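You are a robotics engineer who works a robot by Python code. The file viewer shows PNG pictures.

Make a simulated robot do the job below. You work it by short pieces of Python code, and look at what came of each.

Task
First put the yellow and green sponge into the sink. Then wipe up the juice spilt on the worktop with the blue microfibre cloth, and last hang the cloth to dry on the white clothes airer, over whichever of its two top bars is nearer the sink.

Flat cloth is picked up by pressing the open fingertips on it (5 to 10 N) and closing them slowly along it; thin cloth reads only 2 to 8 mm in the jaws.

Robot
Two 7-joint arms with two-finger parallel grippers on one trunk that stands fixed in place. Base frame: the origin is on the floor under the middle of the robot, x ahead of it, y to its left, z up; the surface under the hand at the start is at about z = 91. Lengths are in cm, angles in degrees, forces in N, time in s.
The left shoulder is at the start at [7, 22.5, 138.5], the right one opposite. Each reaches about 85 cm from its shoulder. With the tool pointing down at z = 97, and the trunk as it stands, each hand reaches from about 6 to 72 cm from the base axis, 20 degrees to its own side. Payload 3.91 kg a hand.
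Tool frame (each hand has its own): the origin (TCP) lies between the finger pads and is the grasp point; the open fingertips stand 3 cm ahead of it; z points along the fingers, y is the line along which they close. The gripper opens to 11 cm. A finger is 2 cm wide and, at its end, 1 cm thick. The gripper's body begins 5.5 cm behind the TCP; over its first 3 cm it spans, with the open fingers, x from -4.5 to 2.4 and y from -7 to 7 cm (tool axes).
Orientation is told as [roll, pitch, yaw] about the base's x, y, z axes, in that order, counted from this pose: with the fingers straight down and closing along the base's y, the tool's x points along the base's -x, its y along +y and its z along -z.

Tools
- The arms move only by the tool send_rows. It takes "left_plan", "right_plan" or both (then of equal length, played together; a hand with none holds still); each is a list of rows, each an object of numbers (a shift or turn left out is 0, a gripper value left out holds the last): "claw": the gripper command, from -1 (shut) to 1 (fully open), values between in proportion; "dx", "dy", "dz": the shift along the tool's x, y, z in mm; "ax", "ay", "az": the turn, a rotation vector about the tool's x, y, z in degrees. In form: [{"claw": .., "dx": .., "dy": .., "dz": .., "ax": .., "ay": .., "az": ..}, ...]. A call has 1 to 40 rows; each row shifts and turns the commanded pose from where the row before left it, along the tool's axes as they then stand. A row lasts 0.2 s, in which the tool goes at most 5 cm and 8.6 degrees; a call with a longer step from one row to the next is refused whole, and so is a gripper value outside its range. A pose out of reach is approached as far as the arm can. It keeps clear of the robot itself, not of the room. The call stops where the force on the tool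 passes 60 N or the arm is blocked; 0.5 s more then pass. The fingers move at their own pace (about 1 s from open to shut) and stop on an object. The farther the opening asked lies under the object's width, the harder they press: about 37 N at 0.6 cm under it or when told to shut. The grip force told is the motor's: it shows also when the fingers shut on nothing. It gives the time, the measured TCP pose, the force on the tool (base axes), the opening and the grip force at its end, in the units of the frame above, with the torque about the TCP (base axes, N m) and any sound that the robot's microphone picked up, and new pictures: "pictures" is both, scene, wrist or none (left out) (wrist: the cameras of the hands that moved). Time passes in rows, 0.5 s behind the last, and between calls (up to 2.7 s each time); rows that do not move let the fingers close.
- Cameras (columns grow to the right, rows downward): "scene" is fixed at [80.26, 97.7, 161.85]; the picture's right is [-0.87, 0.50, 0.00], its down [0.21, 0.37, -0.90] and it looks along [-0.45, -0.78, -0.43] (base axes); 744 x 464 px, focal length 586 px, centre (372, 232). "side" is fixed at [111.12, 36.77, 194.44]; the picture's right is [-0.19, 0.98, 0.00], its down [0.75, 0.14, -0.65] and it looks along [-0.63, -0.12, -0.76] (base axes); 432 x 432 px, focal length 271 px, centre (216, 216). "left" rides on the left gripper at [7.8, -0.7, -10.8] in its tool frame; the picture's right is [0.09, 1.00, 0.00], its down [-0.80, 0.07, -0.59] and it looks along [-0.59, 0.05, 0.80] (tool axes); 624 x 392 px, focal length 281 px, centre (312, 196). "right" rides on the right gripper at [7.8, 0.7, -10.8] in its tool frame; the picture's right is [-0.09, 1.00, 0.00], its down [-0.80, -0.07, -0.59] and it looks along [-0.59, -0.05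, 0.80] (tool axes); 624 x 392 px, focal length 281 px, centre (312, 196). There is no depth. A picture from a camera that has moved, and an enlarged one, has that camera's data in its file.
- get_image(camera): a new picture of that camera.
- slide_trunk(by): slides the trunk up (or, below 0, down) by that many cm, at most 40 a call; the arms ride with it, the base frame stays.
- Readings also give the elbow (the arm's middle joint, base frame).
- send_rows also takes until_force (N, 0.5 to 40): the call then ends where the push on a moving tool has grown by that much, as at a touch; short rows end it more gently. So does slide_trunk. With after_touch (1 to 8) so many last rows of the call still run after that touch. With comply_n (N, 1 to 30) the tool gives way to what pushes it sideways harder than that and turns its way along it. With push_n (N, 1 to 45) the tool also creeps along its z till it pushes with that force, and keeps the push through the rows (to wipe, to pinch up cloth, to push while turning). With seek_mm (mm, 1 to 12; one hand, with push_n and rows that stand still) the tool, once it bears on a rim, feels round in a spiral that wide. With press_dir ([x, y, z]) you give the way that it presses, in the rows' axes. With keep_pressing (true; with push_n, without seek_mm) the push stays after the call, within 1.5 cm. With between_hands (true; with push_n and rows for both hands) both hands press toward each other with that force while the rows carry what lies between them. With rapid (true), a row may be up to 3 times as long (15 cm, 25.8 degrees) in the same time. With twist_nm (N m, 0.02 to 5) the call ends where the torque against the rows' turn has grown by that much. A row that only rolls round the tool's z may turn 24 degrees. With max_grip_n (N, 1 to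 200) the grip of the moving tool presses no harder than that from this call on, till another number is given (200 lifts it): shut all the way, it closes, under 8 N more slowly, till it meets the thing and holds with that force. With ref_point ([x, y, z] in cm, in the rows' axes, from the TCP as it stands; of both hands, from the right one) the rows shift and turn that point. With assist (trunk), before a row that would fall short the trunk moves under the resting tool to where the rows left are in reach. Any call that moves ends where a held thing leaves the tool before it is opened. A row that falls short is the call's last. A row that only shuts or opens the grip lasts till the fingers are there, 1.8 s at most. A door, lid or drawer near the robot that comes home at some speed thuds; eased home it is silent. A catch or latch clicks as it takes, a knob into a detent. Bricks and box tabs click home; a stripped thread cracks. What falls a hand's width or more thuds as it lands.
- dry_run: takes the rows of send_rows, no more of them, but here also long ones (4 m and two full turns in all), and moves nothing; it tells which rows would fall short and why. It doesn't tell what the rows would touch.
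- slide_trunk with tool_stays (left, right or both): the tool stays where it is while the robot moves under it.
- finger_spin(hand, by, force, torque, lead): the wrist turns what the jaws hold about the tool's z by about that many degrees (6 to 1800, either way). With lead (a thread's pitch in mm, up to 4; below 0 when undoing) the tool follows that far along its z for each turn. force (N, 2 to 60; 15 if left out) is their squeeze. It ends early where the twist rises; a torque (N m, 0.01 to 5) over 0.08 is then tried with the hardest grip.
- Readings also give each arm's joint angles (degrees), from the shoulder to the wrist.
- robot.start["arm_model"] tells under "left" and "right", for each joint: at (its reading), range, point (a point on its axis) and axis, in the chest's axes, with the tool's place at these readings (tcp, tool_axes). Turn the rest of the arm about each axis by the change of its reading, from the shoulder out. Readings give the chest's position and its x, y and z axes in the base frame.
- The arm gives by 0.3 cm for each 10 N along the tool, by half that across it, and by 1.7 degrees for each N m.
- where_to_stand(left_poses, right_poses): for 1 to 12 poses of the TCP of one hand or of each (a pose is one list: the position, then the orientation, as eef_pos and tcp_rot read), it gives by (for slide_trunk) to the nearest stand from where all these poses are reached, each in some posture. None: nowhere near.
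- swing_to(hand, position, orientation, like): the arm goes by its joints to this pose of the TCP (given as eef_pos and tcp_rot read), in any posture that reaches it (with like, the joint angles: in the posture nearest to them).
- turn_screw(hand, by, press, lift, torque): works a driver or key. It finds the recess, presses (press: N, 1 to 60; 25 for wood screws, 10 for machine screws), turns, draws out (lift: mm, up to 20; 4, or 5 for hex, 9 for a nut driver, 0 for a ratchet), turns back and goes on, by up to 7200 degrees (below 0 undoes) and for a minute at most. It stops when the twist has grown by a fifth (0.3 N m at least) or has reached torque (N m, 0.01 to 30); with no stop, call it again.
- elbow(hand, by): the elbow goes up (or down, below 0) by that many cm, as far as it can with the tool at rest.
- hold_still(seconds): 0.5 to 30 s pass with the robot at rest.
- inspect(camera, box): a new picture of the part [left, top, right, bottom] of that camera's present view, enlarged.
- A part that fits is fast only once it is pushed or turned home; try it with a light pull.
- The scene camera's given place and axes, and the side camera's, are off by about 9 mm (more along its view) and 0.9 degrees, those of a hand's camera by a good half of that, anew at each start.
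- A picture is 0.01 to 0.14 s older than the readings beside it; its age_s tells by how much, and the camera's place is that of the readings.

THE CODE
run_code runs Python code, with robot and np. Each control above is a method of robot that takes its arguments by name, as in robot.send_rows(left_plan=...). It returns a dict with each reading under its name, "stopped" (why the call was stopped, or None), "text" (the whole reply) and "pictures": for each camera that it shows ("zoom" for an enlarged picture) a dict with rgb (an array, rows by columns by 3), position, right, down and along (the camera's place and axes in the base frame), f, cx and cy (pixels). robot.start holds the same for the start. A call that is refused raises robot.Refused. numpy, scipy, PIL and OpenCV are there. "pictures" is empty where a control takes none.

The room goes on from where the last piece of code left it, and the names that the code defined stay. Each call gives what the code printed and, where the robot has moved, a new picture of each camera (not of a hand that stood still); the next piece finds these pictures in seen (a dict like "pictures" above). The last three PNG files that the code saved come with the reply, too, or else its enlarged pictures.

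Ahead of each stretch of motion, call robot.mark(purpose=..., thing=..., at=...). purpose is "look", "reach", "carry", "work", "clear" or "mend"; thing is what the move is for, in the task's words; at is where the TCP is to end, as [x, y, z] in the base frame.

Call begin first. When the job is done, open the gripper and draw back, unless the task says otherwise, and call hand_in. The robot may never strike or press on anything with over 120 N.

Request:
begin()

```text
The code runs in /workdir/runs/start0.
time: 0.0
left_eef_pos: [46.1, 22.28, 143.65]
left_tcp_rot: [-0.1, 0.0, 0.0]
left_ft_force: [-0.3, 0.1, -0.4]
left_moment: [-0.01, 0.0, -0.02]
left_grip_width: 11.01
left_gripper_force: 0.0
left_joint angles: [163.4, 19.7, -145.3, 89.6, -83.8, 64.3, 127.8]
left_elbow: [16.74, 31.65, 165.58]
right_eef_pos: [39.63, -20.03, 140.1]
right_tcp_rot: [0.3, -0.2, 0.0]
right_ft_force: [0.2, -1.0, 0.3]
right_moment: [0.01, 0.02, -0.02]
right_grip_width: 10.99
right_gripper_force: 0.1
right_joint angles: [-14.5, 146.3, 48.1, 109.6, -83.8, 56.6, 145.6]
right_elbow: [15.06, -38.17, 163.17]
trunk travel left (down, up): [-88.0, 6.0]
chest position: [0.4, -0.02, 138.38]
chest axes: [[1.0, -0.0002, -0.0033], [0.0002, 1.0, 0.0001], [0.0033, -0.0001, 1.0]]
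at 0 s; pictures: scene, right, left, side
```

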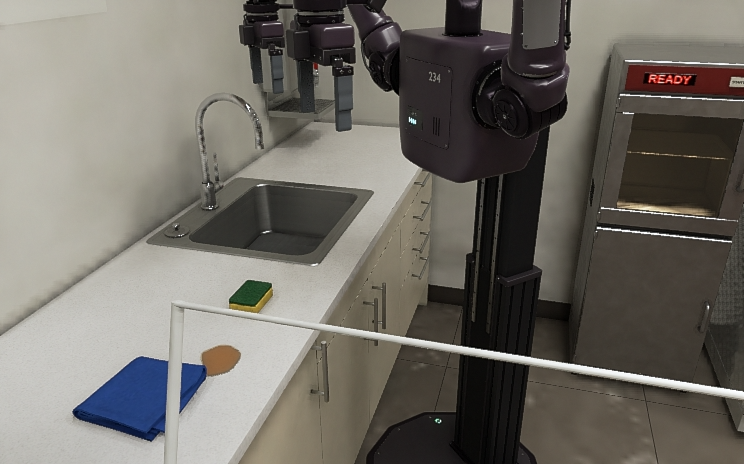

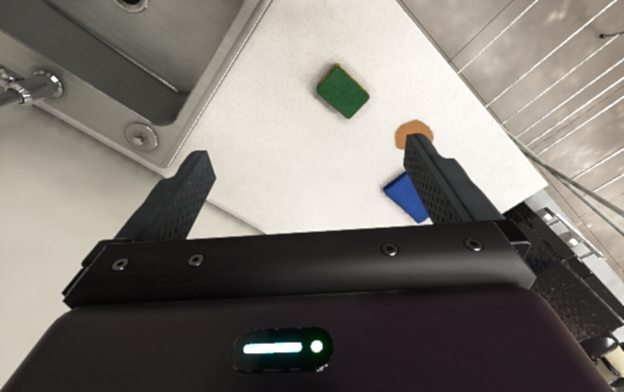

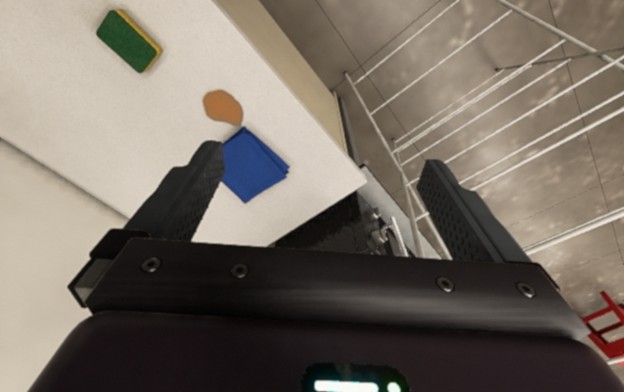

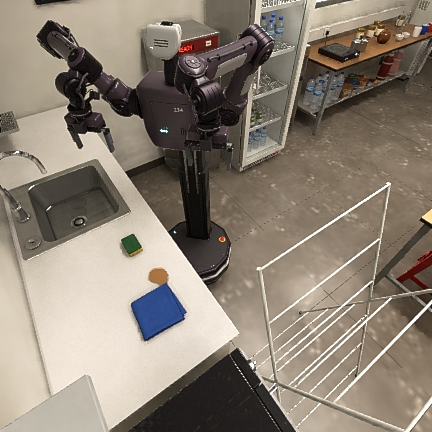

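```python
import numpy as np, cv2
from PIL import Image
S=robot.start
print(S.keys())
for k,v in S['pictures'].items():
    print(k,{a:(b if a!='rgb' else b.shape) for a,b in v.items()})
print(S['arm_model'])
def save(p,name,sc=1):
    im=Image.fromarray(np.asarray(p['rgb']).astype(np.uint8))
    if sc!=1: im=im.resize((int(im.width*sc),int(im.height*sc)),Image.LANCZOS)
    im.save(name)
z1=robot.inspect(camera='side',box=[216,150,432,432])
print({a:(b if a!='rgb' else b.shape) for a,b in z1['pictures']['zoom'].items()})
z2=robot.inspect(camera='scene',box=[50,260,300,464])
z3=robot.inspect(camera='side',box=[90,210,220,350])
```

```text
dict_keys(['stopped', 'text', 'time', 'left_eef_pos', 'left_tcp_rot', 'left_ft_force', 'left_moment', 'left_grip_width', 'left_gripper_force', 'left_joint angles', 'left_elbow', 'right_eef_pos', 'right_tcp_rot', 'right_ft_force', 'right_moment', 'right_grip_width', 'right_gripper_force', 'right_joint angles', 'right_elbow', 'trunk travel left (down, up)', 'chest position', 'chest axes', 'pictures', 'arm_model'])
scene {'position': array([ 80.26,  97.7 , 161.85]), 'right': array([-0.8675,  0.4975,  0.    ]), 'down': array([ 0.2131,  0.3716, -0.9036]), 'along': array([-0.4495, -0.7838, -0.4284]), 'f': 586.0, 'cx': 372.0, 'cy': 232.0, 'age_s': 0.052, 'rgb': (464, 744, 3)}
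right {'position': array([ 31.81, -19.46, 150.96]), 'right': array([0.0886, 0.9961, 0.0051]), 'down': array([ 0.7989, -0.0741,  0.5967]), 'along': array([ 0.5948, -0.0488, -0.8024]), 'f': 280.8, 'cx': 312.0, 'cy': 196.0, 'age_s': 0.03, 'rgb': (392, 624, 3)}
left {'position': array([ 38.25,  21.61, 154.32]), 'right': array([-8.630e-02,  9.963e-01, -1.000e-04]), 'down': array([0.8023, 0.0695, 0.5928]), 'along': array([ 0.5906,  0.051 , -0.8054]), 'f': 280.8, 'cx': 312.0, 'cy': 196.0, 'age_s': 0.046, 'rgb': (392, 624, 3)}
side {'position': array([111.12,  36.77, 194.44]), 'right': array([-0.1885,  0.9821,  0.    ]), 'down': array([ 0.7504,  0.144 , -0.6452]), 'along': array([-0.6336, -0.1216, -0.764 ]), 'f': 271.3, 'cx': 216.0, 'cy': 216.0, 'age_s': 0.092, 'rgb': (432, 432, 3)}
{'left': {'at': [163.37, 19.73, -145.3, 89.58, -83.8, 64.35, 127.82], 'range': [[-66.0, 170.0], [-23.0, 147.0], [-147.0, 147.0], [2.0, 144.0], [-84.0, 84.0], [-115.0, 115.0], [-172.0, 172.0]], 'point': [[6.55, 15.52, 0.04], [6.55, 22.52, 0.04], [8.94, 25.56, 8.16], [16.23, 31.58, 27.02], [40.83, 17.06, 27.64], [44.99, 22.4, 24.42], [45.03, 22.4, 18.92]], 'axis': [[0.0, -1.0, 0.0001], [-0.9591, 0.0, 0.2831], [-0.2665, -0.3376, -0.9028], [0.4674, 0.7738, -0.4274], [-0.2602, -0.3416, -0.9031], [-0.7895, 0.6138, -0.0047], [-0.0061, -0.0002, 1.0]], 'slides': [False, False, False, False, False, False, False], 'tcp': [45.11, 22.4, 5.42], 'tool_axes': [[-1.0, 0.0008, -0.0061], [0.0008, 1.0, 0.0002], [0.0061, 0.0002, -1.0]]}, 'right': {'at': [-14.53, 146.32, 48.14, 109.62, -83.83, 56.65, 145.63], 'range': [[-66.0, 170.0], [-23.0, 147.0], [-147.0, 147.0], [2.0, 144.0], [-84.0, 84.0], [-115.0, 115.0], [-172.0, 172.0]], 'point': [[6.55, -15.48, 0.04], [6.55, -22.48, 0.04], [8.4, -27.47, 7.3], [14.23, -37.87, 24.7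], [33.25, -16.56, 24.97], [38.46, -20.08, 20.88], [38.51, -20.05, 15.38]], 'axis': [[0.0, -1.0, 0.0001], [-0.9689, 0.0, 0.2476], [0.2061, -0.5544, 0.8063], [-0.6299, 0.5554, 0.5429], [0.4456, -0.3141, 0.8383], [0.5647, 0.8252, 0.009], [0.0098, 0.0043, -0.9999]], 'slides': [False, False, False, False, False, False, False], 'tcp': [38.64, -20.0, 1.88], 'tool_axes': [[-1.0, 0.0003, -0.0098], [0.0003, 1.0, 0.0043], [0.0098, 0.0043, -0.9999]]}}
{'position': array([111.12,  36.77, 194.44]), 'right': array([-0.1885,  0.9821,  0.    ]), 'down': array([ 0.7504,  0.144 , -0.6452]), 'along': array([-0.6336, -0.1216, -0.764 ]), 'f': 415.6, 'cx': 101.1, 'cy': 101.1, 'age_s': 0.092, 'rgb': (432, 432, 3)}
at 0 s; pictures: 002_zoom.png, 003_zoom.png, 004_zoom.png
```

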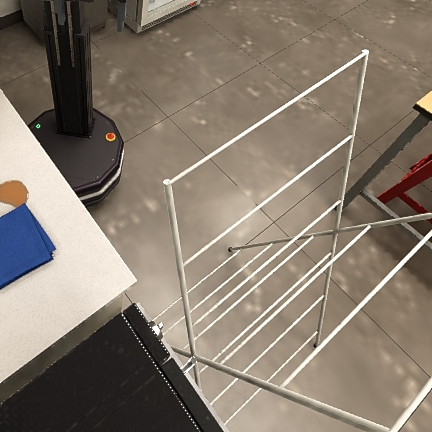

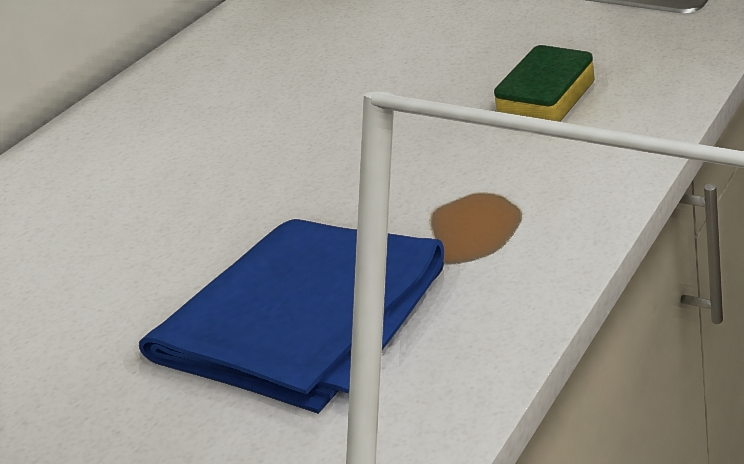

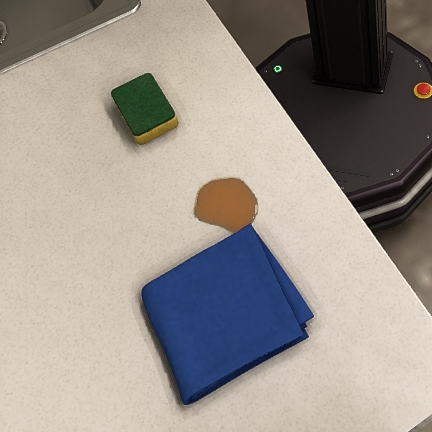

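```python
def ray(p,u,v):
    d=np.array(p['along'])+np.array(p['right'])*(u-p['cx'])/p['f']+np.array(p['down'])*(v-p['cy'])/p['f']
    return np.array(p['position'],float),d/np.linalg.norm(d)
def onz(p,u,v,z):
    o,d=ray(p,u,v); return o+d*(z-o[2])/d[2]
def tri(*obs):
    A=np.zeros((3,3));b=np.zeros(3);rs=[]
    for p,u,v in obs:
        o,d=ray(p,u,v);M=np.eye(3)-np.outer(d,d);A+=M;b+=M@o;rs.append((o,M))
    x=np.linalg.solve(A,b)
    return x,[round(float(np.linalg.norm(M@(x-o))),2) for o,M in rs]
def proj(p,X):
    r=np.array(X,float)-np.array(p['position']);z=r@np.array(p['along'])
    return np.array([p['cx']+p['f']*(r@np.array(p['right']))/z,p['cy']+p['f']*(r@np.array(p['down']))/z])
np.set_printoptions(precision=2,suppress=True)
P0=S['pictures']
Z1=z1['pictures']['zoom'];Z2=z2['pictures']['zoom'];Z3=z3['pictures']['zoom']
zl=robot.inspect(camera='left',box=[70,0,330,220]);ZL=zl['pictures']['zoom']
zr=robot.inspect(camera='right',box=[280,30,480,230]);ZR=zr['pictures']['zoom']
zl2=robot.inspect(camera='left',box=[312,0,624,280]);ZL2=zl2['pictures']['zoom']
for Z in (ZL,ZR,ZL2): print({a:(b if a!='rgb' else b.shape) for a,b in Z.items()})
```

```text
{'position': array([ 38.25,  21.61, 154.32]), 'right': array([-0.09,  1.  , -0.  ]), 'down': array([0.8 , 0.07, 0.59]), 'along': array([ 0.59,  0.05, -0.81]), 'f': 500.3, 'cx': 511.6, 'cy': 349.2, 'age_s': 0.046, 'rgb': (392, 624, 3)}
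{'position': array([ 31.81, -19.46, 150.96]), 'right': array([0.09, 1.  , 0.01]), 'down': array([ 0.8 , -0.07,  0.6 ]), 'along': array([ 0.59, -0.05, -0.8 ]), 'f': 550.3, 'cx': 178.7, 'cy': 325.4, 'age_s': 0.03, 'rgb': (392, 624, 3)}
{'position': array([ 38.25,  21.61, 154.32]), 'right': array([-0.09,  1.  , -0.  ]), 'down': array([0.8 , 0.07, 0.59]), 'along': array([ 0.59,  0.05, -0.81]), 'f': 393.1, 'cx': 187.2, 'cy': 274.4, 'age_s': 0.046, 'rgb': (392, 624, 3)}
at 0 s; pictures: 005_zoom.png, 006_zoom.png, 007_zoom.png
```

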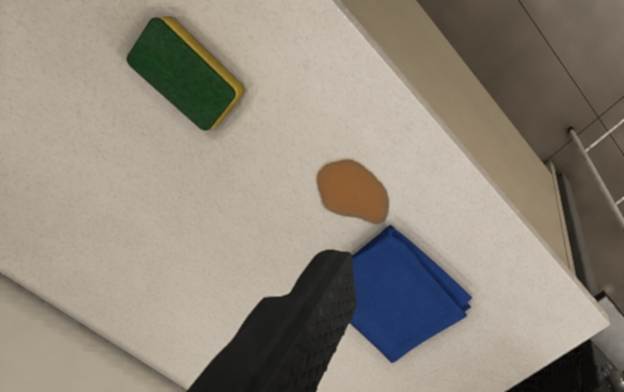

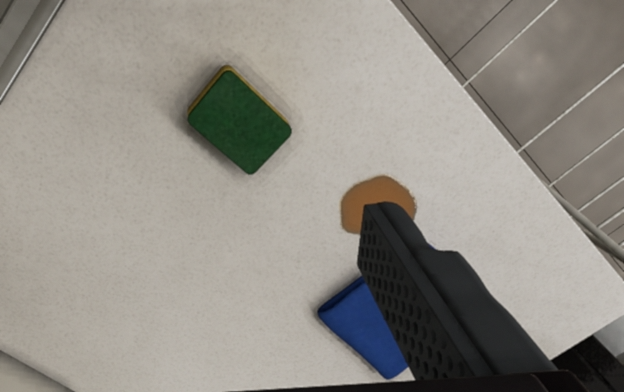

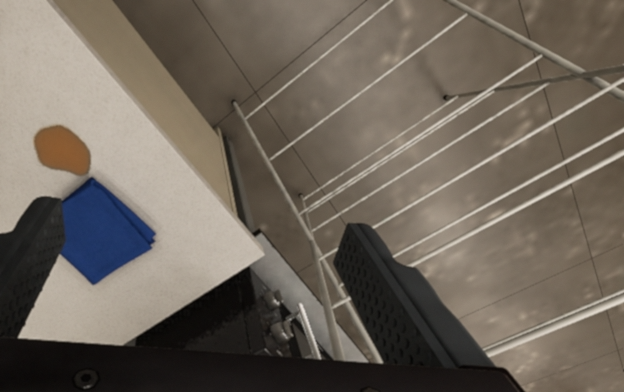

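```python
def seg(p,kind):
    a=np.asarray(p['rgb']).astype(np.uint8);h=cv2.cvtColor(a,cv2.COLOR_RGB2HSV).astype(int)
    H,Sa,V=h[...,0],h[...,1],h[...,2]
    if kind=='green': m=(H>45)&(H<90)&(Sa>100)&(V>25)
    if kind=='blue': m=(H>100)&(H<125)&(Sa>120)&(V>25)
    if kind=='juice': m=(H>6)&(H<20)&(Sa>105)&(V>100)
    m=m.astype(np.uint8)
    n,l,st,c=cv2.connectedComponentsWithStats(m)
    if n<2: return None
    i=1+np.argmax(st[1:,4]);return (l==i).astype(np.uint8),c[i]
obs=[]
for nm,Z in (('scene',Z2),('side',Z3),('L',ZL),('R',ZR)):
    m,c=seg(Z,'green');print(nm,c);obs.append((Z,*c))
print('sponge top',tri(*obs))
for (Z,u,v) in obs:
    m,c=seg(Z,'green');ct=max(cv2.findContours(m,cv2.RETR_EXTERNAL,cv2.CHAIN_APPROX_NONE)[0],key=len)[:,0]
    pts=np.array([onz(Z,a,b,94.2)[:2] for a,b in ct],np.float32);print(cv2.minAreaRect(pts))
obs=[]
for nm,Z in (('scene',Z2),('side',Z3),('L',ZL)):
    m,c=seg(Z,'juice');print(nm,c);obs.append((Z,*c))
print('juice',tri(*obs))
for (Z,u,v) in obs:
    m,c=seg(Z,'juice');ct=max(cv2.findContours(m,cv2.RETR_EXTERNAL,cv2.CHAIN_APPROX_NONE)[0],key=len)[:,0]
    pts=np.array([onz(Z,a,b,91)[:2] for a,b in ct],np.float32);print(cv2.minAreaRect(pts),pts.min(0),pts.max(0))
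print('cloth')
print(tri((Z3,250,224),(Z2,441,240),(ZL,391,227)))
print(tri((Z3,183,401),(Z2,141,343),(ZL,393,361)))
print(tri((Z3,143,286),(Z2,294,220),(ZR,319,311)))
print(tri((Z3,304,334),(Z2,308,391),(ZL,466,314)))
print('bar ends')
print(tri((P0['side'],260,268),(P0['scene'],177,304)))
print(tri((Z1,168,183),(Z2,372,98)))
for (u,v) in [(147,241),(318,265),(373,191),(236,177),(190,240),(310,254),(357,196),(258,184)]: print('sink scene',onz(P0['scene'],u,v,91))
for (u,v) in [(22,260),(131,211),(98,159),(25,240),(120,203),(92,166),(80,221)]: print('sink side',onz(P0['side'],u,v,91))
for (u,v) in [(238,333),(150,213),(93,150)]: print('edge side',onz(P0['side'],u,v,91))
```

```text
scene [543.15  75.16]
side [142.27 103.72]
L [179.69  74.03]
R [238.67 122.48]
sponge top (array([ 49.14, -14.11,  92.68]), [1.45, 0.76, 0.53, 0.51])
((48.151092529296875, -12.326619148254395), (9.981847763061523, 6.570495128631592), 44.11383819580078)
((50.78965377807617, -13.360763549804688), (9.354780197143555, 6.217500686645508), 45.468807220458984)
((49.4588508605957, -12.719301223754883), (9.182690620422363, 6.21614933013916), 45.15460205078125)
((49.265316009521484, -14.562360763549805), (9.16900634765625, 6.209648132324219), 44.785614013671875)
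scene [474.03 225.26]
side [225.74 203.47]
L [351.99 190.66]
juice (array([61.19,  2.81, 90.57]), [1.23, 0.94, 0.49])
((59.717838287353516, 3.1394264698028564), (8.544565200805664, 6.917360305786133), 85.78177642822266) [56.23 -1.07] [63.43  7.34]
((62.02063751220703, 2.7406063079833984), (8.870344161987305, 7.2244415283203125), 80.10245513916016) [58.37 -1.62] [66.04  6.9 ]
((61.27980422973633, 3.286562919616699), (8.8718843460083, 7.195562839508057), 79.24758911132812) [57.63 -1.09] [65.4   7.47]
cloth
(array([64.75,  7.91, 93.64]), [1.05, 1.06, 0.53])
(array([87.06,  6.84, 92.59]), [0.97, 1.13, 0.55])
(array([74.59, -4.19, 91.51]), [0.98, 1.31, 0.58])
(array([77.2 , 18.24, 92.82]), [0.78, 1.02, 0.36])
bar ends
(array([ 72.08,  41.61, 128.25]), [0.21, 0.21])
(array([ 72.39,  41.54, 128.28]), [0.37, 0.37])
sink scene [ 62.14 -57.55  91.  ]
sink scene [ 27.4  -21.85  91.  ]
sink scene [-10.13 -59.25  91.  ]
sink scene [ 24.96 -94.92  91.  ]
sink scene [ 51.78 -52.32  91.  ]
sink scene [ 26.67 -28.34  91.  ]
sink scene [ -3.41 -57.98  91.  ]
sink scene [ 20.64 -84.43  91.  ]
sink side [ 66.21 -58.56  91.  ]
sink side [ 30.2  -22.64  91.  ]
sink side [ -5.62 -58.53  91.  ]
sink side [ 56.38 -64.05  91.  ]
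sink side [ 26.06 -30.4   91.  ]
sink side [  1.16 -58.96  91.  ]
sink side [ 41.09 -44.72  91.  ]
edge side [78.84 38.77 91.  ]
edge side [ 29.66 -12.72  91.  ]
edge side [-13.39 -65.79  91.  ]
at 0 s; pictures: none, as the robot has not moved
```

```python
ZS1=robot.inspect(camera='scene',box=[130,80,400,280])['pictures']['zoom']
ZS2=robot.inspect(camera='side',box=[0,135,140,275])['pictures']['zoom']
ZS3=robot.inspect(camera='right',box=[0,0,300,190])['pictures']['zoom']
for Z,n in ((ZS1,'a'),(ZS2,'b'),(ZS3,'c')): save(Z,n+'.png',2)
```

```text
at 0 s; pictures: a.png, b.png, c.png
```

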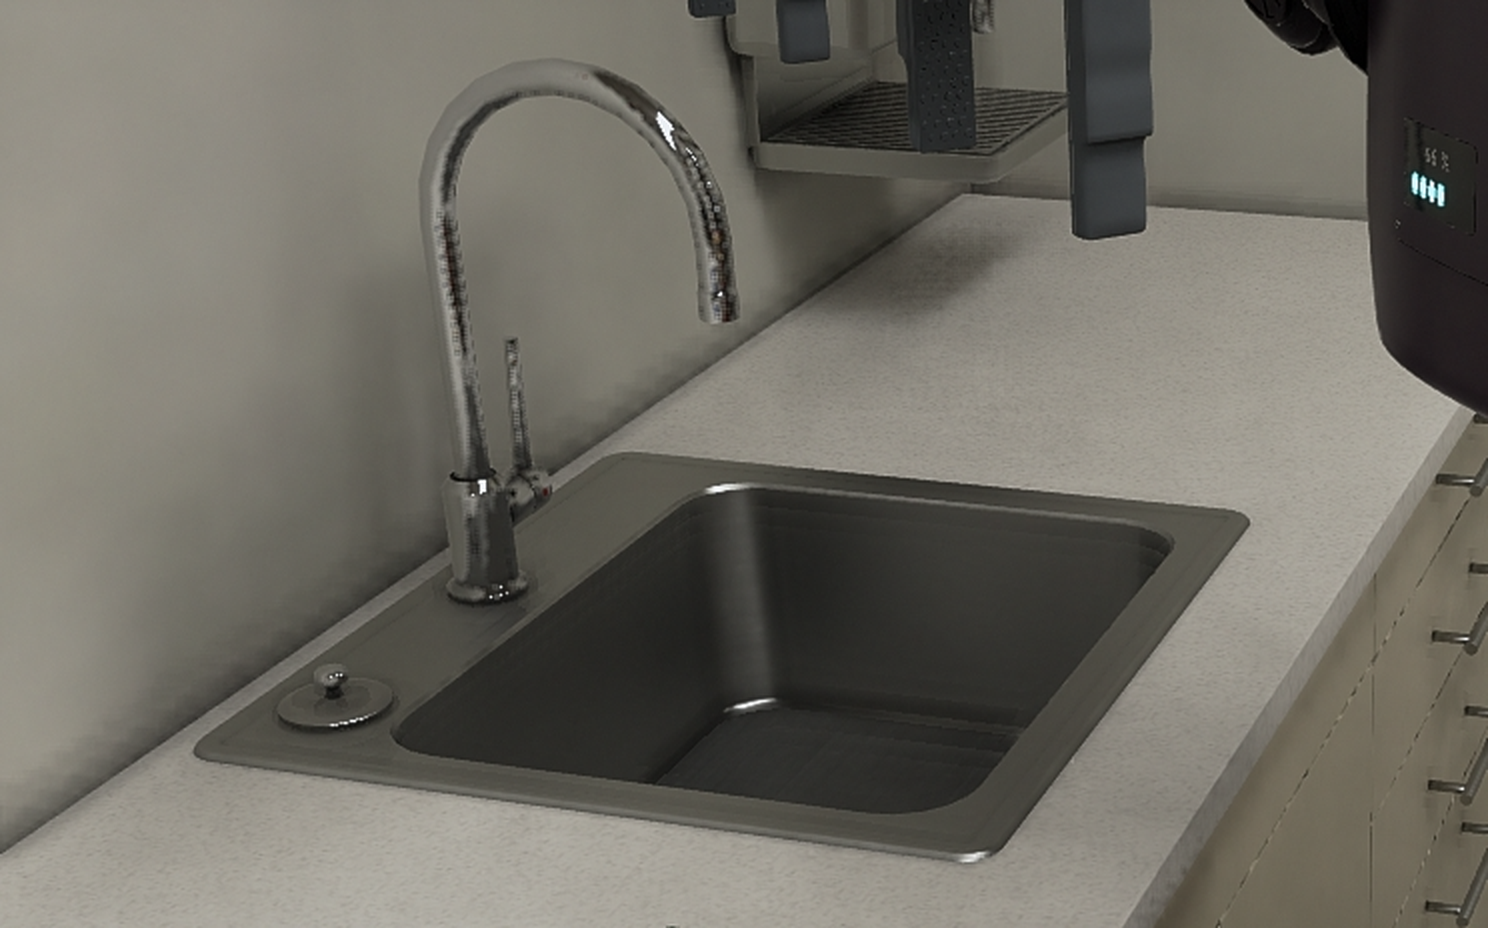

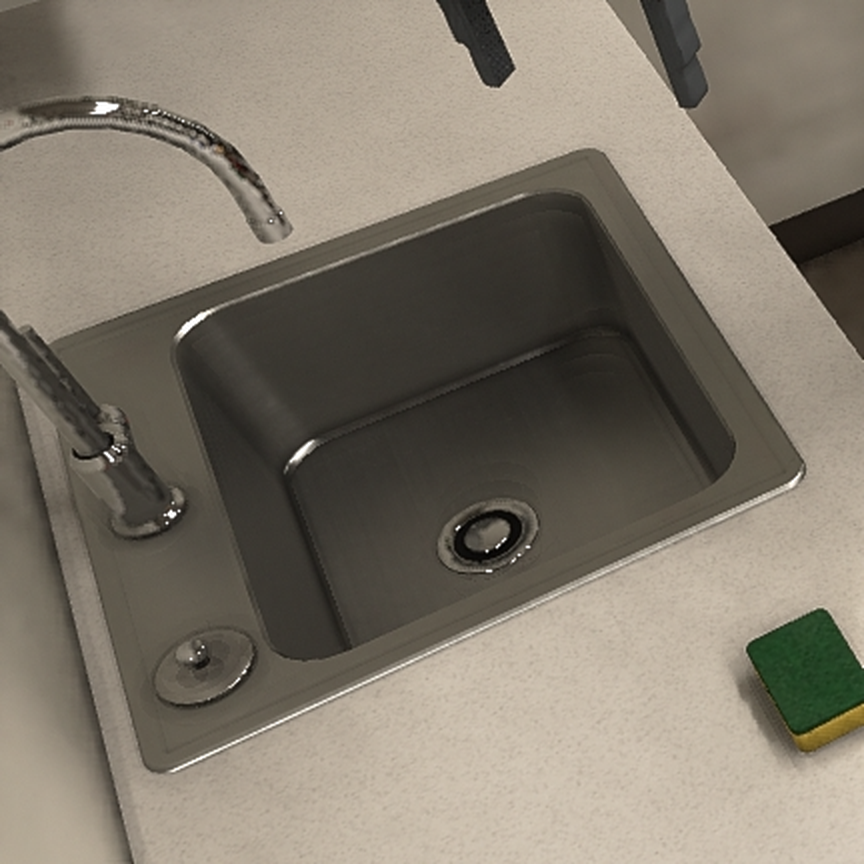

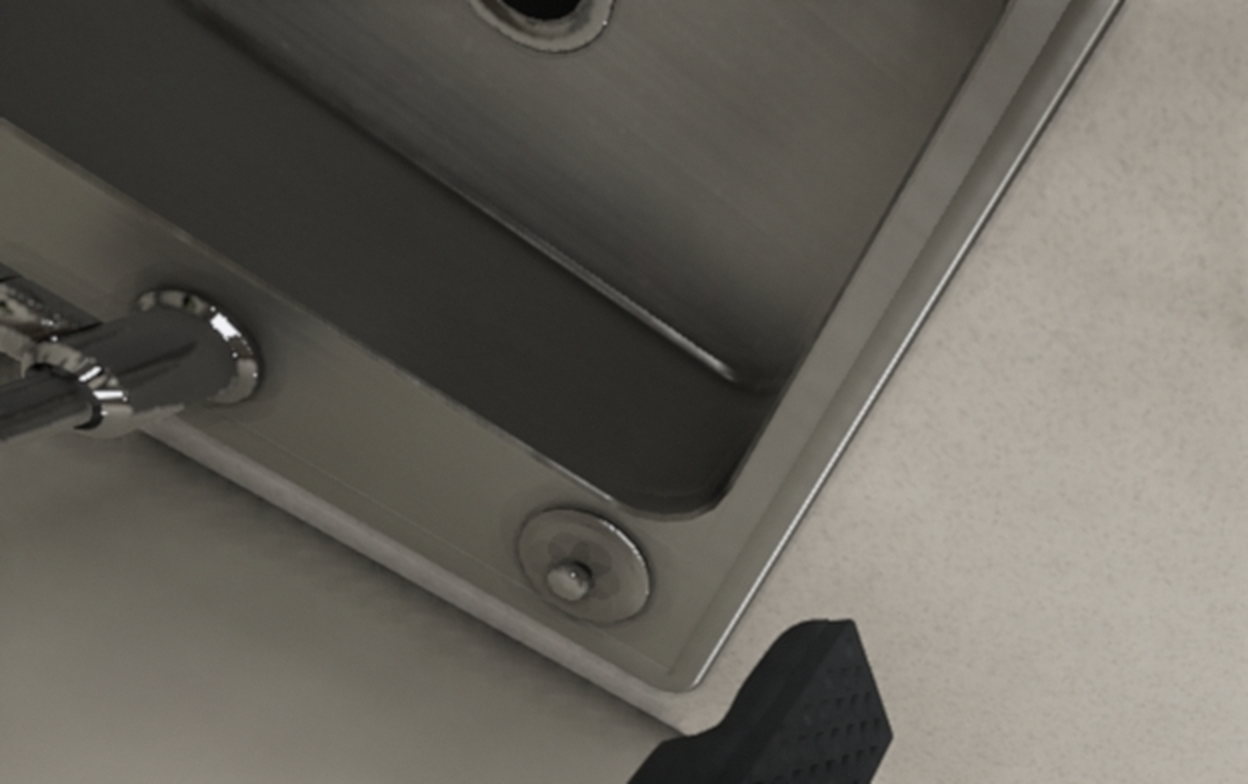

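```python
from scipy.optimize import least_squares
from scipy.spatial.transform import Rotation as Rot
R0=np.diag([-1.,1,-1])
def Rm(rpy): return Rot.from_euler('xyz',rpy,degrees=True).as_matrix()@R0
def rpy(R): return Rot.from_matrix(R@R0.T).as_euler('xyz',degrees=True)
def pose(r,h): return np.array(r[h+'_eef_pos'],float),Rm(r[h+'_tcp_rot'])
def tip(h,s):
    p,R=pose(S,h);return p+R@np.array([0,s*6.0,3.0])
def h2(x): return (x[0]/2-0.25,x[1]/2-0.25)
F={
'sponge':[('scene',Z2,543.15,75.16),('side',Z3,142.27,103.72),('left',ZL,179.69,74.03),('right',ZR,238.67,122.48)],
'juice':[('scene',Z2,475,227),('side',Z3,225.74,204),('left',ZL,351.99,190.66)],
'A':[('side',Z3,250,224),('scene',Z2,441,240),('left',ZL,391,227)],
'C':[('side',Z3,183,401),('scene',Z2,141,343),('left',ZL,393,361)],
'D':[('side',Z3,304,334),('scene',Z2,308,391),('left',ZL,466,314)],
'knob':[('scene',ZS1,*h2((331,676))),('side',ZS2,*h2((192,651))),('right',ZS3,*h2((568,582)))],
'snb':[('scene',ZS1,*h2((197,755))),('side',ZS2,*h2((153,771))),('right',ZS3,*h2((683,690)))],
'snf':[('scene',ZS1,*h2((983,860))),('side',ZS2,*h2((803,480)))],
'sff':[('scene',ZS1,*h2((1246,515))),('side',ZS2,*h2((598,151)))],
'spout':[('scene',ZS1,*h2((718,318))),('side',ZS2,*h2((276,234)))],
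'bar':[('scene',Z2,372,98),('side',Z1,168,182)],
'cc':[('side',Z1,136,280),('left',ZL2,263,254)],
}
K=[('side',ZS2,*h2((500,78)),tip('right',-1)),('side',ZS2,*h2((693,101)),tip('right',1)),
('scene',ZS1,*h2((944,150)),tip('left',-1)),('scene',ZS1,*h2((1108,234)),tip('left',1)),('scene',ZS1,*h2((710,13)),tip('right',-1)),('scene',ZS1,*h2((803,59)),tip('right',1))]
for c,Z,u,v,X in K: print(c,proj(Z,X),u,v)
cams=['scene','side','left','right']
def adj(p,x):
    q=dict(p);R=Rot.from_rotvec(np.radians(x[3:6])).as_matrix()
    q['position']=np.array(p['position'])+x[:3]
    for k in('right','down','along'): q[k]=R@np.array(p[k])
    return q
names=list(F)
X0=np.array([tri(*[o[1:] for o in F[n]])[0] for n in names])
def res(x):
    r=[];C={c:x[6*i:6*i+6] for i,c in enumerate(cams)};X=x[24:].reshape(-1,3)
    for c in cams:
        s=1 if c in('scene','side') else .55
        r+=list(C[c][:3]/(0.7*s))+list(C[c][3:]/(0.6*s))
    for n,Xi in zip(names,X):
        for c,Z,u,v in F[n]:
            r+=list((proj(adj(Z,C[c]),Xi)-[u,v])/Z['f']/0.002)
        if n in('juice','cc'): r.append((Xi[2]-91)/0.3)
        if n in('snb','snf','sff'): r.append((Xi[2]-X[1][2]-0.3)/0.2)
    r.append((X[1][2]-X[-1][2])/0.1)
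    for c,Z,u,v,Xk in K: r+=list((proj(adj(Z,C[c]),Xk)-[u,v])/Z['f']/0.003)
    return np.array(r)
sol=least_squares(res,np.r_[np.zeros(24),X0.ravel()],loss='soft_l1')
CAL={c:sol.x[6*i:6*i+6] for i,c in enumerate(cams)};print(CAL,sol.cost)
for n,X in zip(names,sol.x[24:].reshape(-1,3)): print(n,X)
a=adj(ZS1,CAL['scene']);b=adj(ZS2,CAL['side']);c=adj(ZS3,CAL['right'])
print('floor corner',tri((a,*h2((745,708))),(b,*h2((297,457)))))
print('drain edge',onz(b,*h2((489,537)),72),onz(b,*h2((489,537)),74),onz(b,*h2((489,537)),70), onz(c,*h2((540,-20)),72))
for q in [(275,655),(735,470),(580,192),(175,335)]: print('rim',onz(b,*h2(q),91.2))
print('tapbase',tri((a,*h2((487,588))),(b,*h2((150,512)))))
sd=adj(Z1,CAL['side']);print('bar far',onz(sd,365,52,sol.x[24:].reshape(-1,3)[10][2]))
```

```text
side [249.61  27.87] 249.75 38.75
side [346.58  39.19] 346.25 50.25
scene [452.68  69.33] 471.75 74.75
scene [535.64 112.77] 553.75 116.75
scene [335.98   4.38] 354.75 6.25
scene [382.67  27.57] 401.25 29.25
{'scene': array([-0.06, -0.21,  0.17, -0.18, -0.32,  0.64]), 'side': array([ 0.58, -0.03,  0.13, -0.33,  0.52, -0.48]), 'left': array([-0.03, -0.39,  0.05, -0.57,  0.03, -0.02]), 'right': array([-0.  ,  0.14,  0.16,  0.  , -0.1 ,  0.06])} 11.754171888199249
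sponge [ 49.32 -14.38  93.64]
juice [61.41  2.14 90.98]
A [64.86  7.29 93.81]
C [87.28  6.17 92.85]
D [77.41 17.47 93.01]
knob [ 55.77 -59.93  93.7 ]
snb [ 64.3  -58.21  91.19]
snf [ 29.59 -23.15  91.23]
sff [ -7.87 -60.09  91.31]
spout [ 29.52 -60.32 111.76]
bar [ 72.85  41.46 129.01]
cc [78.33 38.67 91.  ]
floor corner (array([ 23.01, -81.96,  74.82]), [0.32, 0.32])
drain edge [ 26.64 -61.01  72.  ] [ 28.03 -59.41  74.  ] [ 25.26 -62.6   70.  ] [ 29.79 -60.31  72.  ]
rim [ 53.56 -55.84  91.2 ]
rim [ 29.68 -29.19  91.2 ]
rim [ -1.78 -58.91  91.2 ]
rim [ 23.3  -85.24  91.2 ]
tapbase (array([ 42.76, -73.79,  91.56]), [0.08, 0.08])
bar far [ 30.68  83.59 129.01]
at 0 s; pictures: none, as the robot has not moved
```

```python
from scipy.spatial.transform import Slerp
from scipy.interpolate import CubicSpline, PchipInterpolator
AM=S['arm_model']
def fk(h,q,chest=None,full=False):
    m=AM[h];chest=np.array(S['chest position']) if chest is None else np.array(chest)
    CA=np.array(S['chest axes']).T
    R=np.eye(3);t=np.zeros(3);pts=[]
    for i in range(7):
        p=np.array(m['point'][i]);ax=np.array(m['axis'][i]);ax=ax/np.linalg.norm(ax)
        pts.append(chest+CA@(R@p+t))
        Ri=Rot.from_rotvec(ax*np.radians(q[i]-m['at'][i])).as_matrix()
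        t=R@(p-Ri@p)+t;R=R@Ri
    P=chest+CA@(R@np.array(m['tcp'])+t);RR=CA@R@np.array(m['tool_axes']).T
    return (P,RR,np.array(pts)) if full else (P,RR)
print(fk('left',S['left_joint angles'])[0],fk('right',S['right_joint angles'])[0])
def ik(h,p,R,q0,dz=0,w=0.01):
    rg=np.array(AM[h]['range']);ch=np.array(S['chest position'])+[0,0,dz]
    def f(q):
        P,RR=fk(h,q,ch)
        return np.r_[P-p,np.degrees(Rot.from_matrix(RR@R.T).as_rotvec())*0.3,w*(q-q0)*0.1]
    s=least_squares(f,np.clip(q0,rg[:,0]+1,rg[:,1]-1),bounds=(rg[:,0],rg[:,1]))
    return s.x,np.linalg.norm(s.fun[:6])
def rows_from(p0,R0_,poses,claws=None):
    rows=[];p,R=np.array(p0,float),R0_
    for i,(pn,Rn) in enumerate(poses):
        d=R.T@(np.array(pn)-p)*10;a=np.degrees(Rot.from_matrix(R.T@Rn).as_rotvec())
        r=dict(dx=float(d[0]),dy=float(d[1]),dz=float(d[2]),ax=float(a[0]),ay=float(a[1]),az=float(a[2]))
        if claws is not None and claws[i] is not None: r['claw']=float(claws[i])
        rows.append(r);p,R=np.array(pn,float),Rn
    return rows
def path(way,vmax=4.0,wmax=7.0,n=None,ease=True):
    """smooth path through (pos,R) waypoints; first is the start"""
    P=np.array([w[0] for w in way],float);Rs=Rot.from_matrix([w[1] for w in way])
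    L=[max(np.linalg.norm(P[i+1]-P[i])/vmax,np.degrees((Rs[i].inv()*Rs[i+1]).magnitude())/wmax,1e-3) for i in range(len(P)-1)]
    t=np.r_[0,np.cumsum(L)];cs=PchipInterpolator(t,P) if len(P)>2 else (lambda s:P[0]+np.outer(s/t[-1],P[1]-P[0]))
    rv=(Rs[0].inv()*Rs).as_rotvec();cr=PchipInterpolator(t,rv) if len(P)>2 else (lambda s:np.outer(s/t[-1],rv[1]))
    ss=np.linspace(0,t[-1],600);PP=cs(ss);RR=Rs[0]*Rot.from_rotvec(cr(ss))
    dl=np.maximum(np.linalg.norm(np.diff(PP,axis=0),axis=1)/vmax,np.degrees((RR[:-1].inv()*RR[1:]).magnitude())/wmax)+1e-9
    cl=np.r_[0,np.cumsum(dl)];T=cl[-1]
    if n is None: n=int(np.ceil(T+(2 if ease else 0)))
    w=np.ones(n)
    if ease and n>=4: w[0]=w[-1]=0.35;w[1]=w[-2]=0.75
    elif ease and n==3: w[0]=w[-1]=0.6
    u=np.cumsum(w)/w.sum()*T;s=np.interp(u,cl,ss)
    return [(p,(Rs[0]*Rot.from_rotvec(r)).as_matrix()) for p,r in zip(cs(s),cr(s))]
def claw(w): return w/11*2-1
def ab(a,b,z): return np.array([0.71*a+0.704*b,0.704*a-0.71*b,z])
pR,RR_=pose(S,'right');pL,RL_=pose(S,'left')
Ry45=Rm([0,0,45])
poses=[(np.array([49.3,-14.4,104]),Ry45),(np.array([49.3,-14.4,94.6]),Ry45),(np.array([47,-17,102]),Ry45),(ab(-12,52,102),Ry45),(ab(-12,52,78),Ry45),(ab(-10,50,105),Ry45)]
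print(robot.dry_run(right_plan=rows_from(pR,RR_,poses))['text'])
q=np.array(S['right_joint angles'])
for p,R in poses:
    q,e=ik('right',p,R,q);print(p,q,round(e,2),fk('right',q,full=True)[2][3])
for p,o in [([70,7,94.5],[0,0,-13]),([72,7,94.5],[0,-10,-13]),([76,7,94.5],[0,-15,-13]),([76,7,94.5],[0,-25,-13]),([61,2,94.5],[0,0,-13])]:
    print(p,o,robot.where_to_stand(left_poses=[p+o])['text'])
```

```text
[ 45.53  22.37 143.66] [ 39.07 -20.05 140.14]
right hand would fall short: row 1, 2, 3 (row 1: joint 1, 2 at its end (1 is at the shoulder); short by 7.2 cm and 9.0 degrees; another posture of the arm reaches the last pose; with assist the robot looks for a place from which the rows are in reach)
[ 49.3 -14.4 104. ] [-66.   147.    43.28 104.91 -45.15   9.86 113.82] 3.36 [ 31.2  -37.69 147.61]
[ 49.3 -14.4  94.6] [-66.   147.    28.14 107.67 -24.43   3.63 112.61] 8.22 [ 31.11 -38.05 147.23]
[ 47 -17 102] [-66.   147.    38.6  106.68 -43.22   8.29 113.74] 2.33 [ 31.18 -37.79 147.48]
[ 28.09 -45.37 102.  ] [-32.   138.46 -33.31 122.34 -10.41   7.72  83.06] 0.0 [ 19.87 -43.22 155.94]
[ 28.09 -45.37  78.  ] [  3.67  67.42 -51.06  80.72 -40.78 -15.6   39.98] 0.0 [  9.02 -49.6  125.55]
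[ 28.1  -42.54 105.  ] [ 19.25 108.64 -47.29 126.28 -58.12  -0.76  70.45] 0.0 [  5.52 -51.4  146.58]
[70, 7, 94.5] [0, 0, -13] by: None
[72, 7, 94.5] [0, -10, -13] by: None
[76, 7, 94.5] [0, -15, -13] by: None
[76, 7, 94.5] [0, -25, -13] by: -30.0
[61, 2, 94.5] [0, 0, -13] by: -20.0
at 0 s; pictures: scene, side
```

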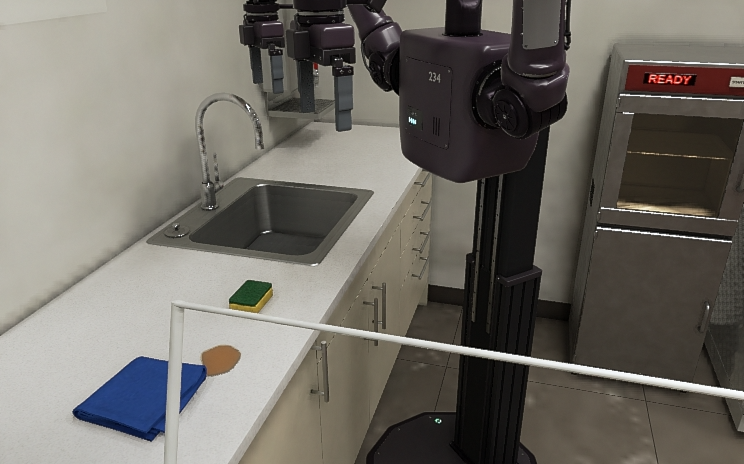

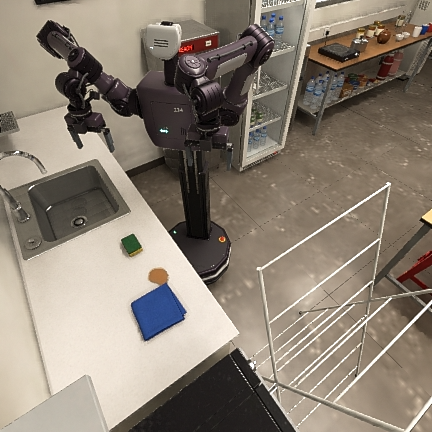

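```python
for dz in (20,25,30):
    o=np.array([0,0,dz])
    poses=[(np.array([49.3,-14.4,104]),Ry45),(np.array([49.3,-14.4,94.6]),Ry45),(np.array([47,-17,102]),Ry45),(ab(-12,52,102),Ry45),(ab(-12,52,78),Ry45),(ab(-10,50,105),Ry45)]
    print(dz,robot.dry_run(right_plan=rows_from(pR,RR_,[(p+o,R) for p,R in poses]))['text'])
    q=np.array(S['right_joint angles'])
    for p,R in poses:
        q,e=ik('right',p,R,q,-dz);print('  ',p,q,round(e,2),fk('right',q,np.array(S['chest position'])-o,full=True)[2][3])
for dz in (20,25,30):
  o=np.array([0,0,dz])
  for p,t in [([70,7,95],-15),([70,7,95],-20),([72,7,95],-20),([73.7,9.3,95],-25)]:
    R=Rm([0,t,-10]);p=np.array(p,float)
    poses=[(p+[-2,0,10],R),(p,R),(np.array([65,-3,95]),R),(np.array([56,-3,95]),R),(np.array([56,7,95]),R)]
    q,e=ik('left',p,R,np.array(S['left_joint angles']),-dz)
    print(dz,p,t,robot.dry_run(left_plan=rows_from(pL,RL_,[(p+o,R) for p,R in poses]))['text'],q,round(e,2))
```

```text
20 right hand would fall short: row 1, 2 (row 1: joint 2, 5 at its end (1 is at the shoulder); short by 2.1 cm and 5.0 degrees; another posture of the arm reaches the last pose; with assist the robot looks for a place from which the rows are in reach)
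   [ 49.3 -14.4 104. ] [-60.09 147.    71.57  97.29 -84.    24.22 106.83] 0.51 [ 29.96 -37.25 130.91]
   [ 49.3 -14.4  94.6] [-66.   147.    62.76 100.33 -71.16  16.93 110.65] 0.66 [ 31.19 -37.35 128.19]
   [ 47 -17 102] [-56.78 143.    65.4  104.31 -80.2   24.34 108.69] 0.0 [ 28.36 -39.1  131.43]
   [ 28.09 -45.37 102.  ] [ 18.22 143.17 -33.42 129.55 -50.98  33.56  71.93] 0.0 [  1.22 -41.37 141.1 ]
   [ 28.09 -45.37  78.  ] [ -2.92 104.36 -39.6  115.8  -45.6   -3.58  64.46] 0.0 [  8.79 -51.88 124.51]
   [ 28.1  -42.54 105.  ] [ 27.31 135.08 -24.73 131.49 -68.43  35.    72.7 ] 0.0 [ -0.92 -44.28 137.58]
25 right hand would fall short: row 1, 2 (row 1: joint 2, 5 at its end (1 is at the shoulder); short by 7.0 cm and 20.0 degrees; another posture of the arm reaches the last pose; with assist the robot looks for a place from which the rows are in reach)
   [ 49.3 -14.4 104. ] [-51.89 147.    69.14  97.02 -84.    30.8  105.73] 1.16 [ 27.98 -37.27 128.99]
   [ 49.3 -14.4  94.6] [-66.   147.    71.69  97.56 -82.03  19.08 107.77] 0.21 [ 31.13 -37.25 123.48]
   [ 47 -17 102] [-50.48 144.55  65.61 101.91 -84.    30.73 106.18] 0.0 [ 27.14 -38.41 128.99]
   [ 28.09 -45.37 102.  ] [ 25.07 141.1  -27.1  126.58 -65.06  39.54  66.91] 0.0 [ -1.1  -42.05 134.78]
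   [ 28.09 -45.37  78.  ] [  6.21 111.79 -43.17 121.29 -48.38   1.64  67.2 ] 0.0 [  7.32 -50.87 123.36]
   [ 28.1  -42.54 105.  ] [ 27.59 140.07 -18.83 128.17 -72.28  43.77  69.41] 0.0 [ -1.84 -42.25 134.29]
30 right hand would fall short: row 1, 2, 3 (row 1: joint 2, 5 at its end (1 is at the shoulder); short by 10.7 cm and 38.0 degrees; another posture of the arm reaches the last pose; with assist the robot looks for a place from which the rows are in reach)
   [ 49.3 -14.4 104. ] [-44.36 147.    67.    95.99 -84.    36.65 104.17] 2.04 [ 25.79 -37.29 126.56]
   [ 49.3 -14.4  94.6] [-59.08 147.    71.27  97.3  -84.    25.04 106.73] 0.57 [ 29.74 -37.25 121.31]
   [ 47 -17 102] [-41.39 147.    61.27  99.56 -84.    38.73 103.58] 0.32 [ 24.93 -37.37 127.36]
   [ 28.09 -45.37 102.  ] [ 27.56 139.07 -19.23 121.54 -78.63  44.38  60.58] 0.0 [ -1.67 -42.65 128.98]
   [ 28.09 -45.37  78.  ] [ 15.92 117.21 -44.41 125.21 -54.05   7.32  68.27] 0.0 [  4.89 -49.82 120.78]
   [ 28.1  -42.54 105.  ] [ 26.31 145.32 -13.76 123.06 -76.62  51.87  64.09] 0.0 [ -2.13 -39.96 131.13]
20 [70.  7. 95.] -15 every row is in reach [ 108.11   -3.24 -140.76   46.66  -47.4    36.25  143.35] 0.0
20 [70.  7. 95.] -20 every row is in reach [ 110.1     1.12 -137.61   55.05  -44.84   26.84  145.69] 0.0
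20 [72.  7. 95.] -20 every row is in reach [ 106.99   -2.55 -140.11   45.76  -44.34   31.56  143.76] 0.0
20 [73.7  9.3 95. ] -25 every row is in reach [ 107.03    1.93 -139.03   48.79  -40.69   25.31  142.76] 0.0
25 [70.  7. 95.] -15 every row is in reach [ 113.17   -3.7  -141.05   46.64  -50.01   40.9   142.35] 0.0
25 [70.  7. 95.] -20 every row is in reach [ 115.2     1.   -137.17   55.24  -47.71   31.14  144.85] 0.0
25 [72.  7. 95.] -20 every row is in reach [ 112.07   -2.81 -140.12   45.99  -47.     35.9   142.99] 0.0
25 [73.7  9.3 95. ] -25 every row is in reach [ 112.15    1.85 -138.76   49.29  -43.53   29.3   142.18] 0.0
30 [70.  7. 95.] -15 every row is in reach [ 117.56   -5.24 -142.86   44.52  -52.07   47.14  141.13] 0.0
30 [70.  7. 95.] -20 every row is in reach [ 119.71   -0.02 -137.47   53.44  -50.53   36.48  143.39] 0.0
30 [72.  7. 95.] -20 every row is in reach [ 116.44   -4.13 -141.39   44.04  -49.27   41.7   141.91] 0.0
30 [73.7  9.3 95. ] -25 every row is in reach [ 116.57    0.83 -139.26   47.67  -46.22   34.46  141.14] 0.0
at 0 s; pictures: scene, side
```

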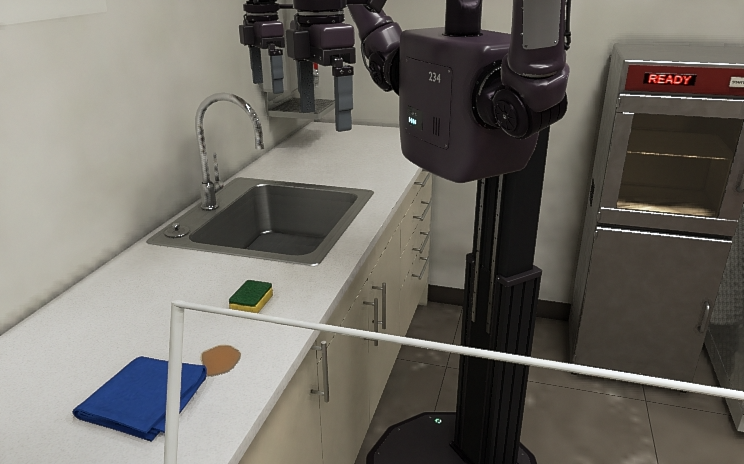

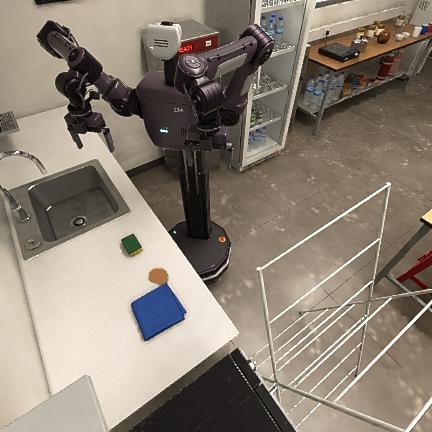

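```python
rng=np.random.default_rng(0)
def allik(h,p,R,dz=0,N=60):
    rg=np.array(AM[h]['range']);out=[]
    for i in range(N):
        q0=rng.uniform(rg[:,0],rg[:,1]);q,e=ik(h,p,R,q0,dz,w=0.001)
        if e<0.05: out.append(q)
    return out
q0=np.array(S['right_joint angles']);rg=np.array(AM['right']['range'])
for dz in (0,-20):
    sols=allik('right',np.array([49.3,-14.4,105]),Ry45,dz)
    sols.sort(key=lambda q:np.abs(q-q0).max())
    ch=np.array(S['chest position'])+[0,0,dz]
    print('dz',dz)
    for q in sols[:14]:
        tr=np.array([fk('right',q0+(q-q0)*s,ch)[0] for s in np.linspace(0,1,21)])
        L=np.linalg.norm(np.diff(tr,axis=0),axis=1).sum()
        print(q.round(0),'margin',np.minimum(q-rg[:,0],rg[:,1]-q).min().round(0),'elb',fk('right',q,ch,True)[2][3].round(0),'len',L.round(0),'mid',tr[10].round(0))
```

```text
dz 0
[ 82.  34. -91.  90. -84.  -7. 101.] margin 0.0 elb [ 33. -37. 135.] len 72.0 mid [ 43. -41. 121.]
[ 82.  34. -91.  90. -84.  -7. 101.] margin 0.0 elb [ 33. -37. 135.] len 72.0 mid [ 43. -41. 121.]
[ 82.  34. -91.  90. -84.  -7. 101.] margin 0.0 elb [ 33. -37. 135.] len 72.0 mid [ 43. -41. 121.]
[ 82.  34. -91.  90. -84.  -7. 101.] margin 0.0 elb [ 33. -37. 135.] len 72.0 mid [ 43. -41. 121.]
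[ 82.  34. -91.  90. -84.  -7. 101.] margin 0.0 elb [ 33. -37. 135.] len 72.0 mid [ 43. -41. 121.]
[ 83.  34. -93.  90. -83.  -6. 101.] margin 1.0 elb [ 33. -37. 135.] len 71.0 mid [ 43. -41. 121.]
[  88.   33. -100.   91.  -79.   -2.  103.] margin 5.0 elb [ 33. -37. 137.] len 70.0 mid [ 43. -40. 121.]
[  92.   32. -106.   92.  -75.    1.  104.] margin 9.0 elb [ 33. -37. 139.] len 70.0 mid [ 44. -39. 121.]
[  99.   30. -116.   94.  -68.    7.  108.] margin 16.0 elb [ 34. -36. 142.] len 70.0 mid [ 44. -37. 120.]
[ 114.   21. -139.   97.  -48.   18.  118.] margin 8.0 elb [ 34. -32. 149.] len 77.0 mid [ 46. -30. 120.]
[ 118.   16. -145.   98.  -41.   21.  122.] margin 2.0 elb [ 33. -30. 151.] len 80.0 mid [ 46. -27. 120.]
[ 119.   15. -147.   98.  -39.   21.  124.] margin 0.0 elb [ 33. -29. 151.] len 81.0 mid [ 46. -27. 120.]
[ 119.   15. -147.   98.  -39.   21.  124.] margin 0.0 elb [ 33. -29. 151.] len 81.0 mid [ 46. -27. 120.]
dz -20
[ 123.   30. -111.   95.  -84.   28.  106.] margin 0.0 elb [ 30. -36. 132.] len 58.0 mid [ 43. -34. 110.]
[ 123.   30. -111.   95.  -84.   28.  106.] margin 0.0 elb [ 30. -36. 132.] len 58.0 mid [ 43. -34. 110.]
[ 123.   30. -111.   95.  -84.   28.  106.] margin 0.0 elb [ 30. -36. 132.] len 58.0 mid [ 43. -34. 110.]
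[ 123.   30. -111.   95.  -84.   28.  106.] margin 0.0 elb [ 30. -36. 132.] len 58.0 mid [ 43. -34. 110.]
[ 123.   30. -111.   95.  -84.   28.  106.] margin 0.0 elb [ 30. -36. 132.] len 58.0 mid [ 43. -34. 110.]
[ 123.   30. -111.   95.  -84.   28.  106.] margin 0.0 elb [ 30. -36. 132.] len 58.0 mid [ 43. -34. 110.]
[ 130.   28. -121.   97.  -75.   33.  109.] margin 9.0 elb [ 29. -35. 135.] len 59.0 mid [ 44. -32. 110.]
at 0 s; pictures: none, as the robot has not moved
```

```python
q1,e=ik('right',np.array([49.3,-14.4,105]),Ry45,np.array([103,28,-122,95,-63,10,110.]));print(q1,e)
for s in np.linspace(0,1,11):
    P,R,pts=fk('right',q0+(q1-q0)*s,None,True);print(round(s,1),P.round(0),rpy(R).round(0),'elb',pts[3].round(0),'wr',pts[5].round(0))
q=q1
for p,R in path([(np.array([49.3,-14.4,94.6]),Ry45),(np.array([47,-18,102]),Ry45),(ab(-6,51,102),Ry45),(ab(-12,52,92),Ry45),(ab(-12,52,78),Ry45)]):
    q,e=ik('right',p,R,q);pts=fk('right',q,None,True)[2];print(p.round(0),q.round(0),round(e,2),pts[3].round(0))
save(robot.inspect(camera='scene',box=[220,0,420,140])['pictures']['zoom'],'a.png',1.5)
```

```text
[ 103.36   28.28 -122.29   94.48  -63.37    9.77  110.13] 1.438440088009135e-06
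0.0 [ 39. -20. 140.] [ 0. -0. -0.] elb [ 15. -38. 163.] wr [ 39. -20. 159.]
0.1 [ 41. -30. 141.] [  9.  -6. -11.] elb [ 10. -43. 160.] wr [ 38. -32. 160.]
0.2 [ 41. -37. 138.] [ 19.  -7. -20.] elb [  6. -47. 155.] wr [ 37. -42. 156.]
0.3 [ 41. -41. 133.] [ 28.  -6. -24.] elb [  5. -51. 149.] wr [ 36. -48. 150.]
0.4 [ 42. -40. 126.] [ 35.  -3. -23.] elb [  6. -52. 143.] wr [ 37. -50. 142.]
0.5 [ 45. -35. 120.] [ 40.  -1. -17.] elb [ 10. -52. 138.] wr [ 41. -47. 135.]
0.6 [ 46. -28. 115.] [42. -0. -7.] elb [ 15. -51. 134.] wr [ 45. -40. 129.]
0.7 [ 47. -20. 112.] [39. -2.  5.] elb [ 21. -49. 133.] wr [ 47. -32. 126.]
0.8 [ 47. -14. 109.] [31. -4. 19.] elb [ 27. -45. 135.] wr [ 49. -24. 125.]
0.9 [ 47. -12. 106.] [18. -4. 33.] elb [ 31. -40. 139.] wr [ 49. -18. 124.]
1.0 [ 49. -14. 105.] [ 0. -0. 45.] elb [ 34. -35. 144.] wr [ 49. -14. 124.]
[ 49. -15.  96.] [  93.   25. -126.   87.  -55.    4.  107.] 0.0 [ 35. -34. 139.]
[ 49. -16.  99.] [  96.   28. -126.   91.  -57.    5.  108.] 0.0 [ 34. -35. 140.]
[ 47. -17. 102.] [ 101.   33. -125.   98.  -60.    5.  108.] 0.0 [ 33. -38. 142.]
[ 45. -21. 102.] [ 103.   40. -127.  104.  -60.    3.  106.] 0.0 [ 31. -41. 143.]
[ 43. -24. 102.] [ 105.   47. -130.  109.  -60.    1.  103.] 0.0 [ 28. -43. 143.]
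[ 41. -27. 102.] [ 107.   54. -133.  113.  -60.   -1.   99.] 0.0 [ 25. -46. 143.]
[ 39. -30. 102.] [ 110.   62. -135.  116.  -61.   -3.   94.] 0.0 [ 22. -48. 142.]
[ 37. -33. 102.] [ 113.   71. -138.  118.  -63.   -5.   88.] 0.0 [ 18. -50. 141.]
[ 34. -36. 102.] [ 115.   81. -139.  119.  -67.   -8.   80.] 0.0 [ 13. -52. 140.]
[ 32. -40. 102.] [ 116.   91. -137.  119.  -72.  -10.   71.] 0.0 [  8. -53. 137.]
[ 30. -42. 101.] [ 115.   98. -136.  117.  -72.  -13.   63.] 0.0 [  5. -52. 136.]
[ 29. -44.  97.] [ 113.   99. -140.  113.  -66.  -14.   57.] 0.0 [  4. -52. 136.]
[ 28. -45.  94.] [ 110.   96. -146.  109.  -56.  -13.   55.] 0.0 [  6. -52. 136.]
[ 28. -45.  90.] [  99.   87. -147.  104.  -43.  -10.   57.] 0.0 [ 10. -52. 137.]
[ 28. -45.  86.] [  89.   78. -147.   99.  -33.   -8.   61.] 0.0 [ 14. -52. 137.]
[ 28. -45.  82.] [  80.   71. -146.   92.  -24.   -5.   65.] 0.0 [ 17. -50. 135.]
[ 28. -45.  79.] [  73.   65. -145.   86.  -19.   -4.   68.] 0.0 [ 20. -49. 133.]
[ 28. -45.  78.] [  70.   63. -144.   84.  -17.   -3.   69.] 0.0 [ 20. -49. 132.]
at 0 s; pictures: a.png
```

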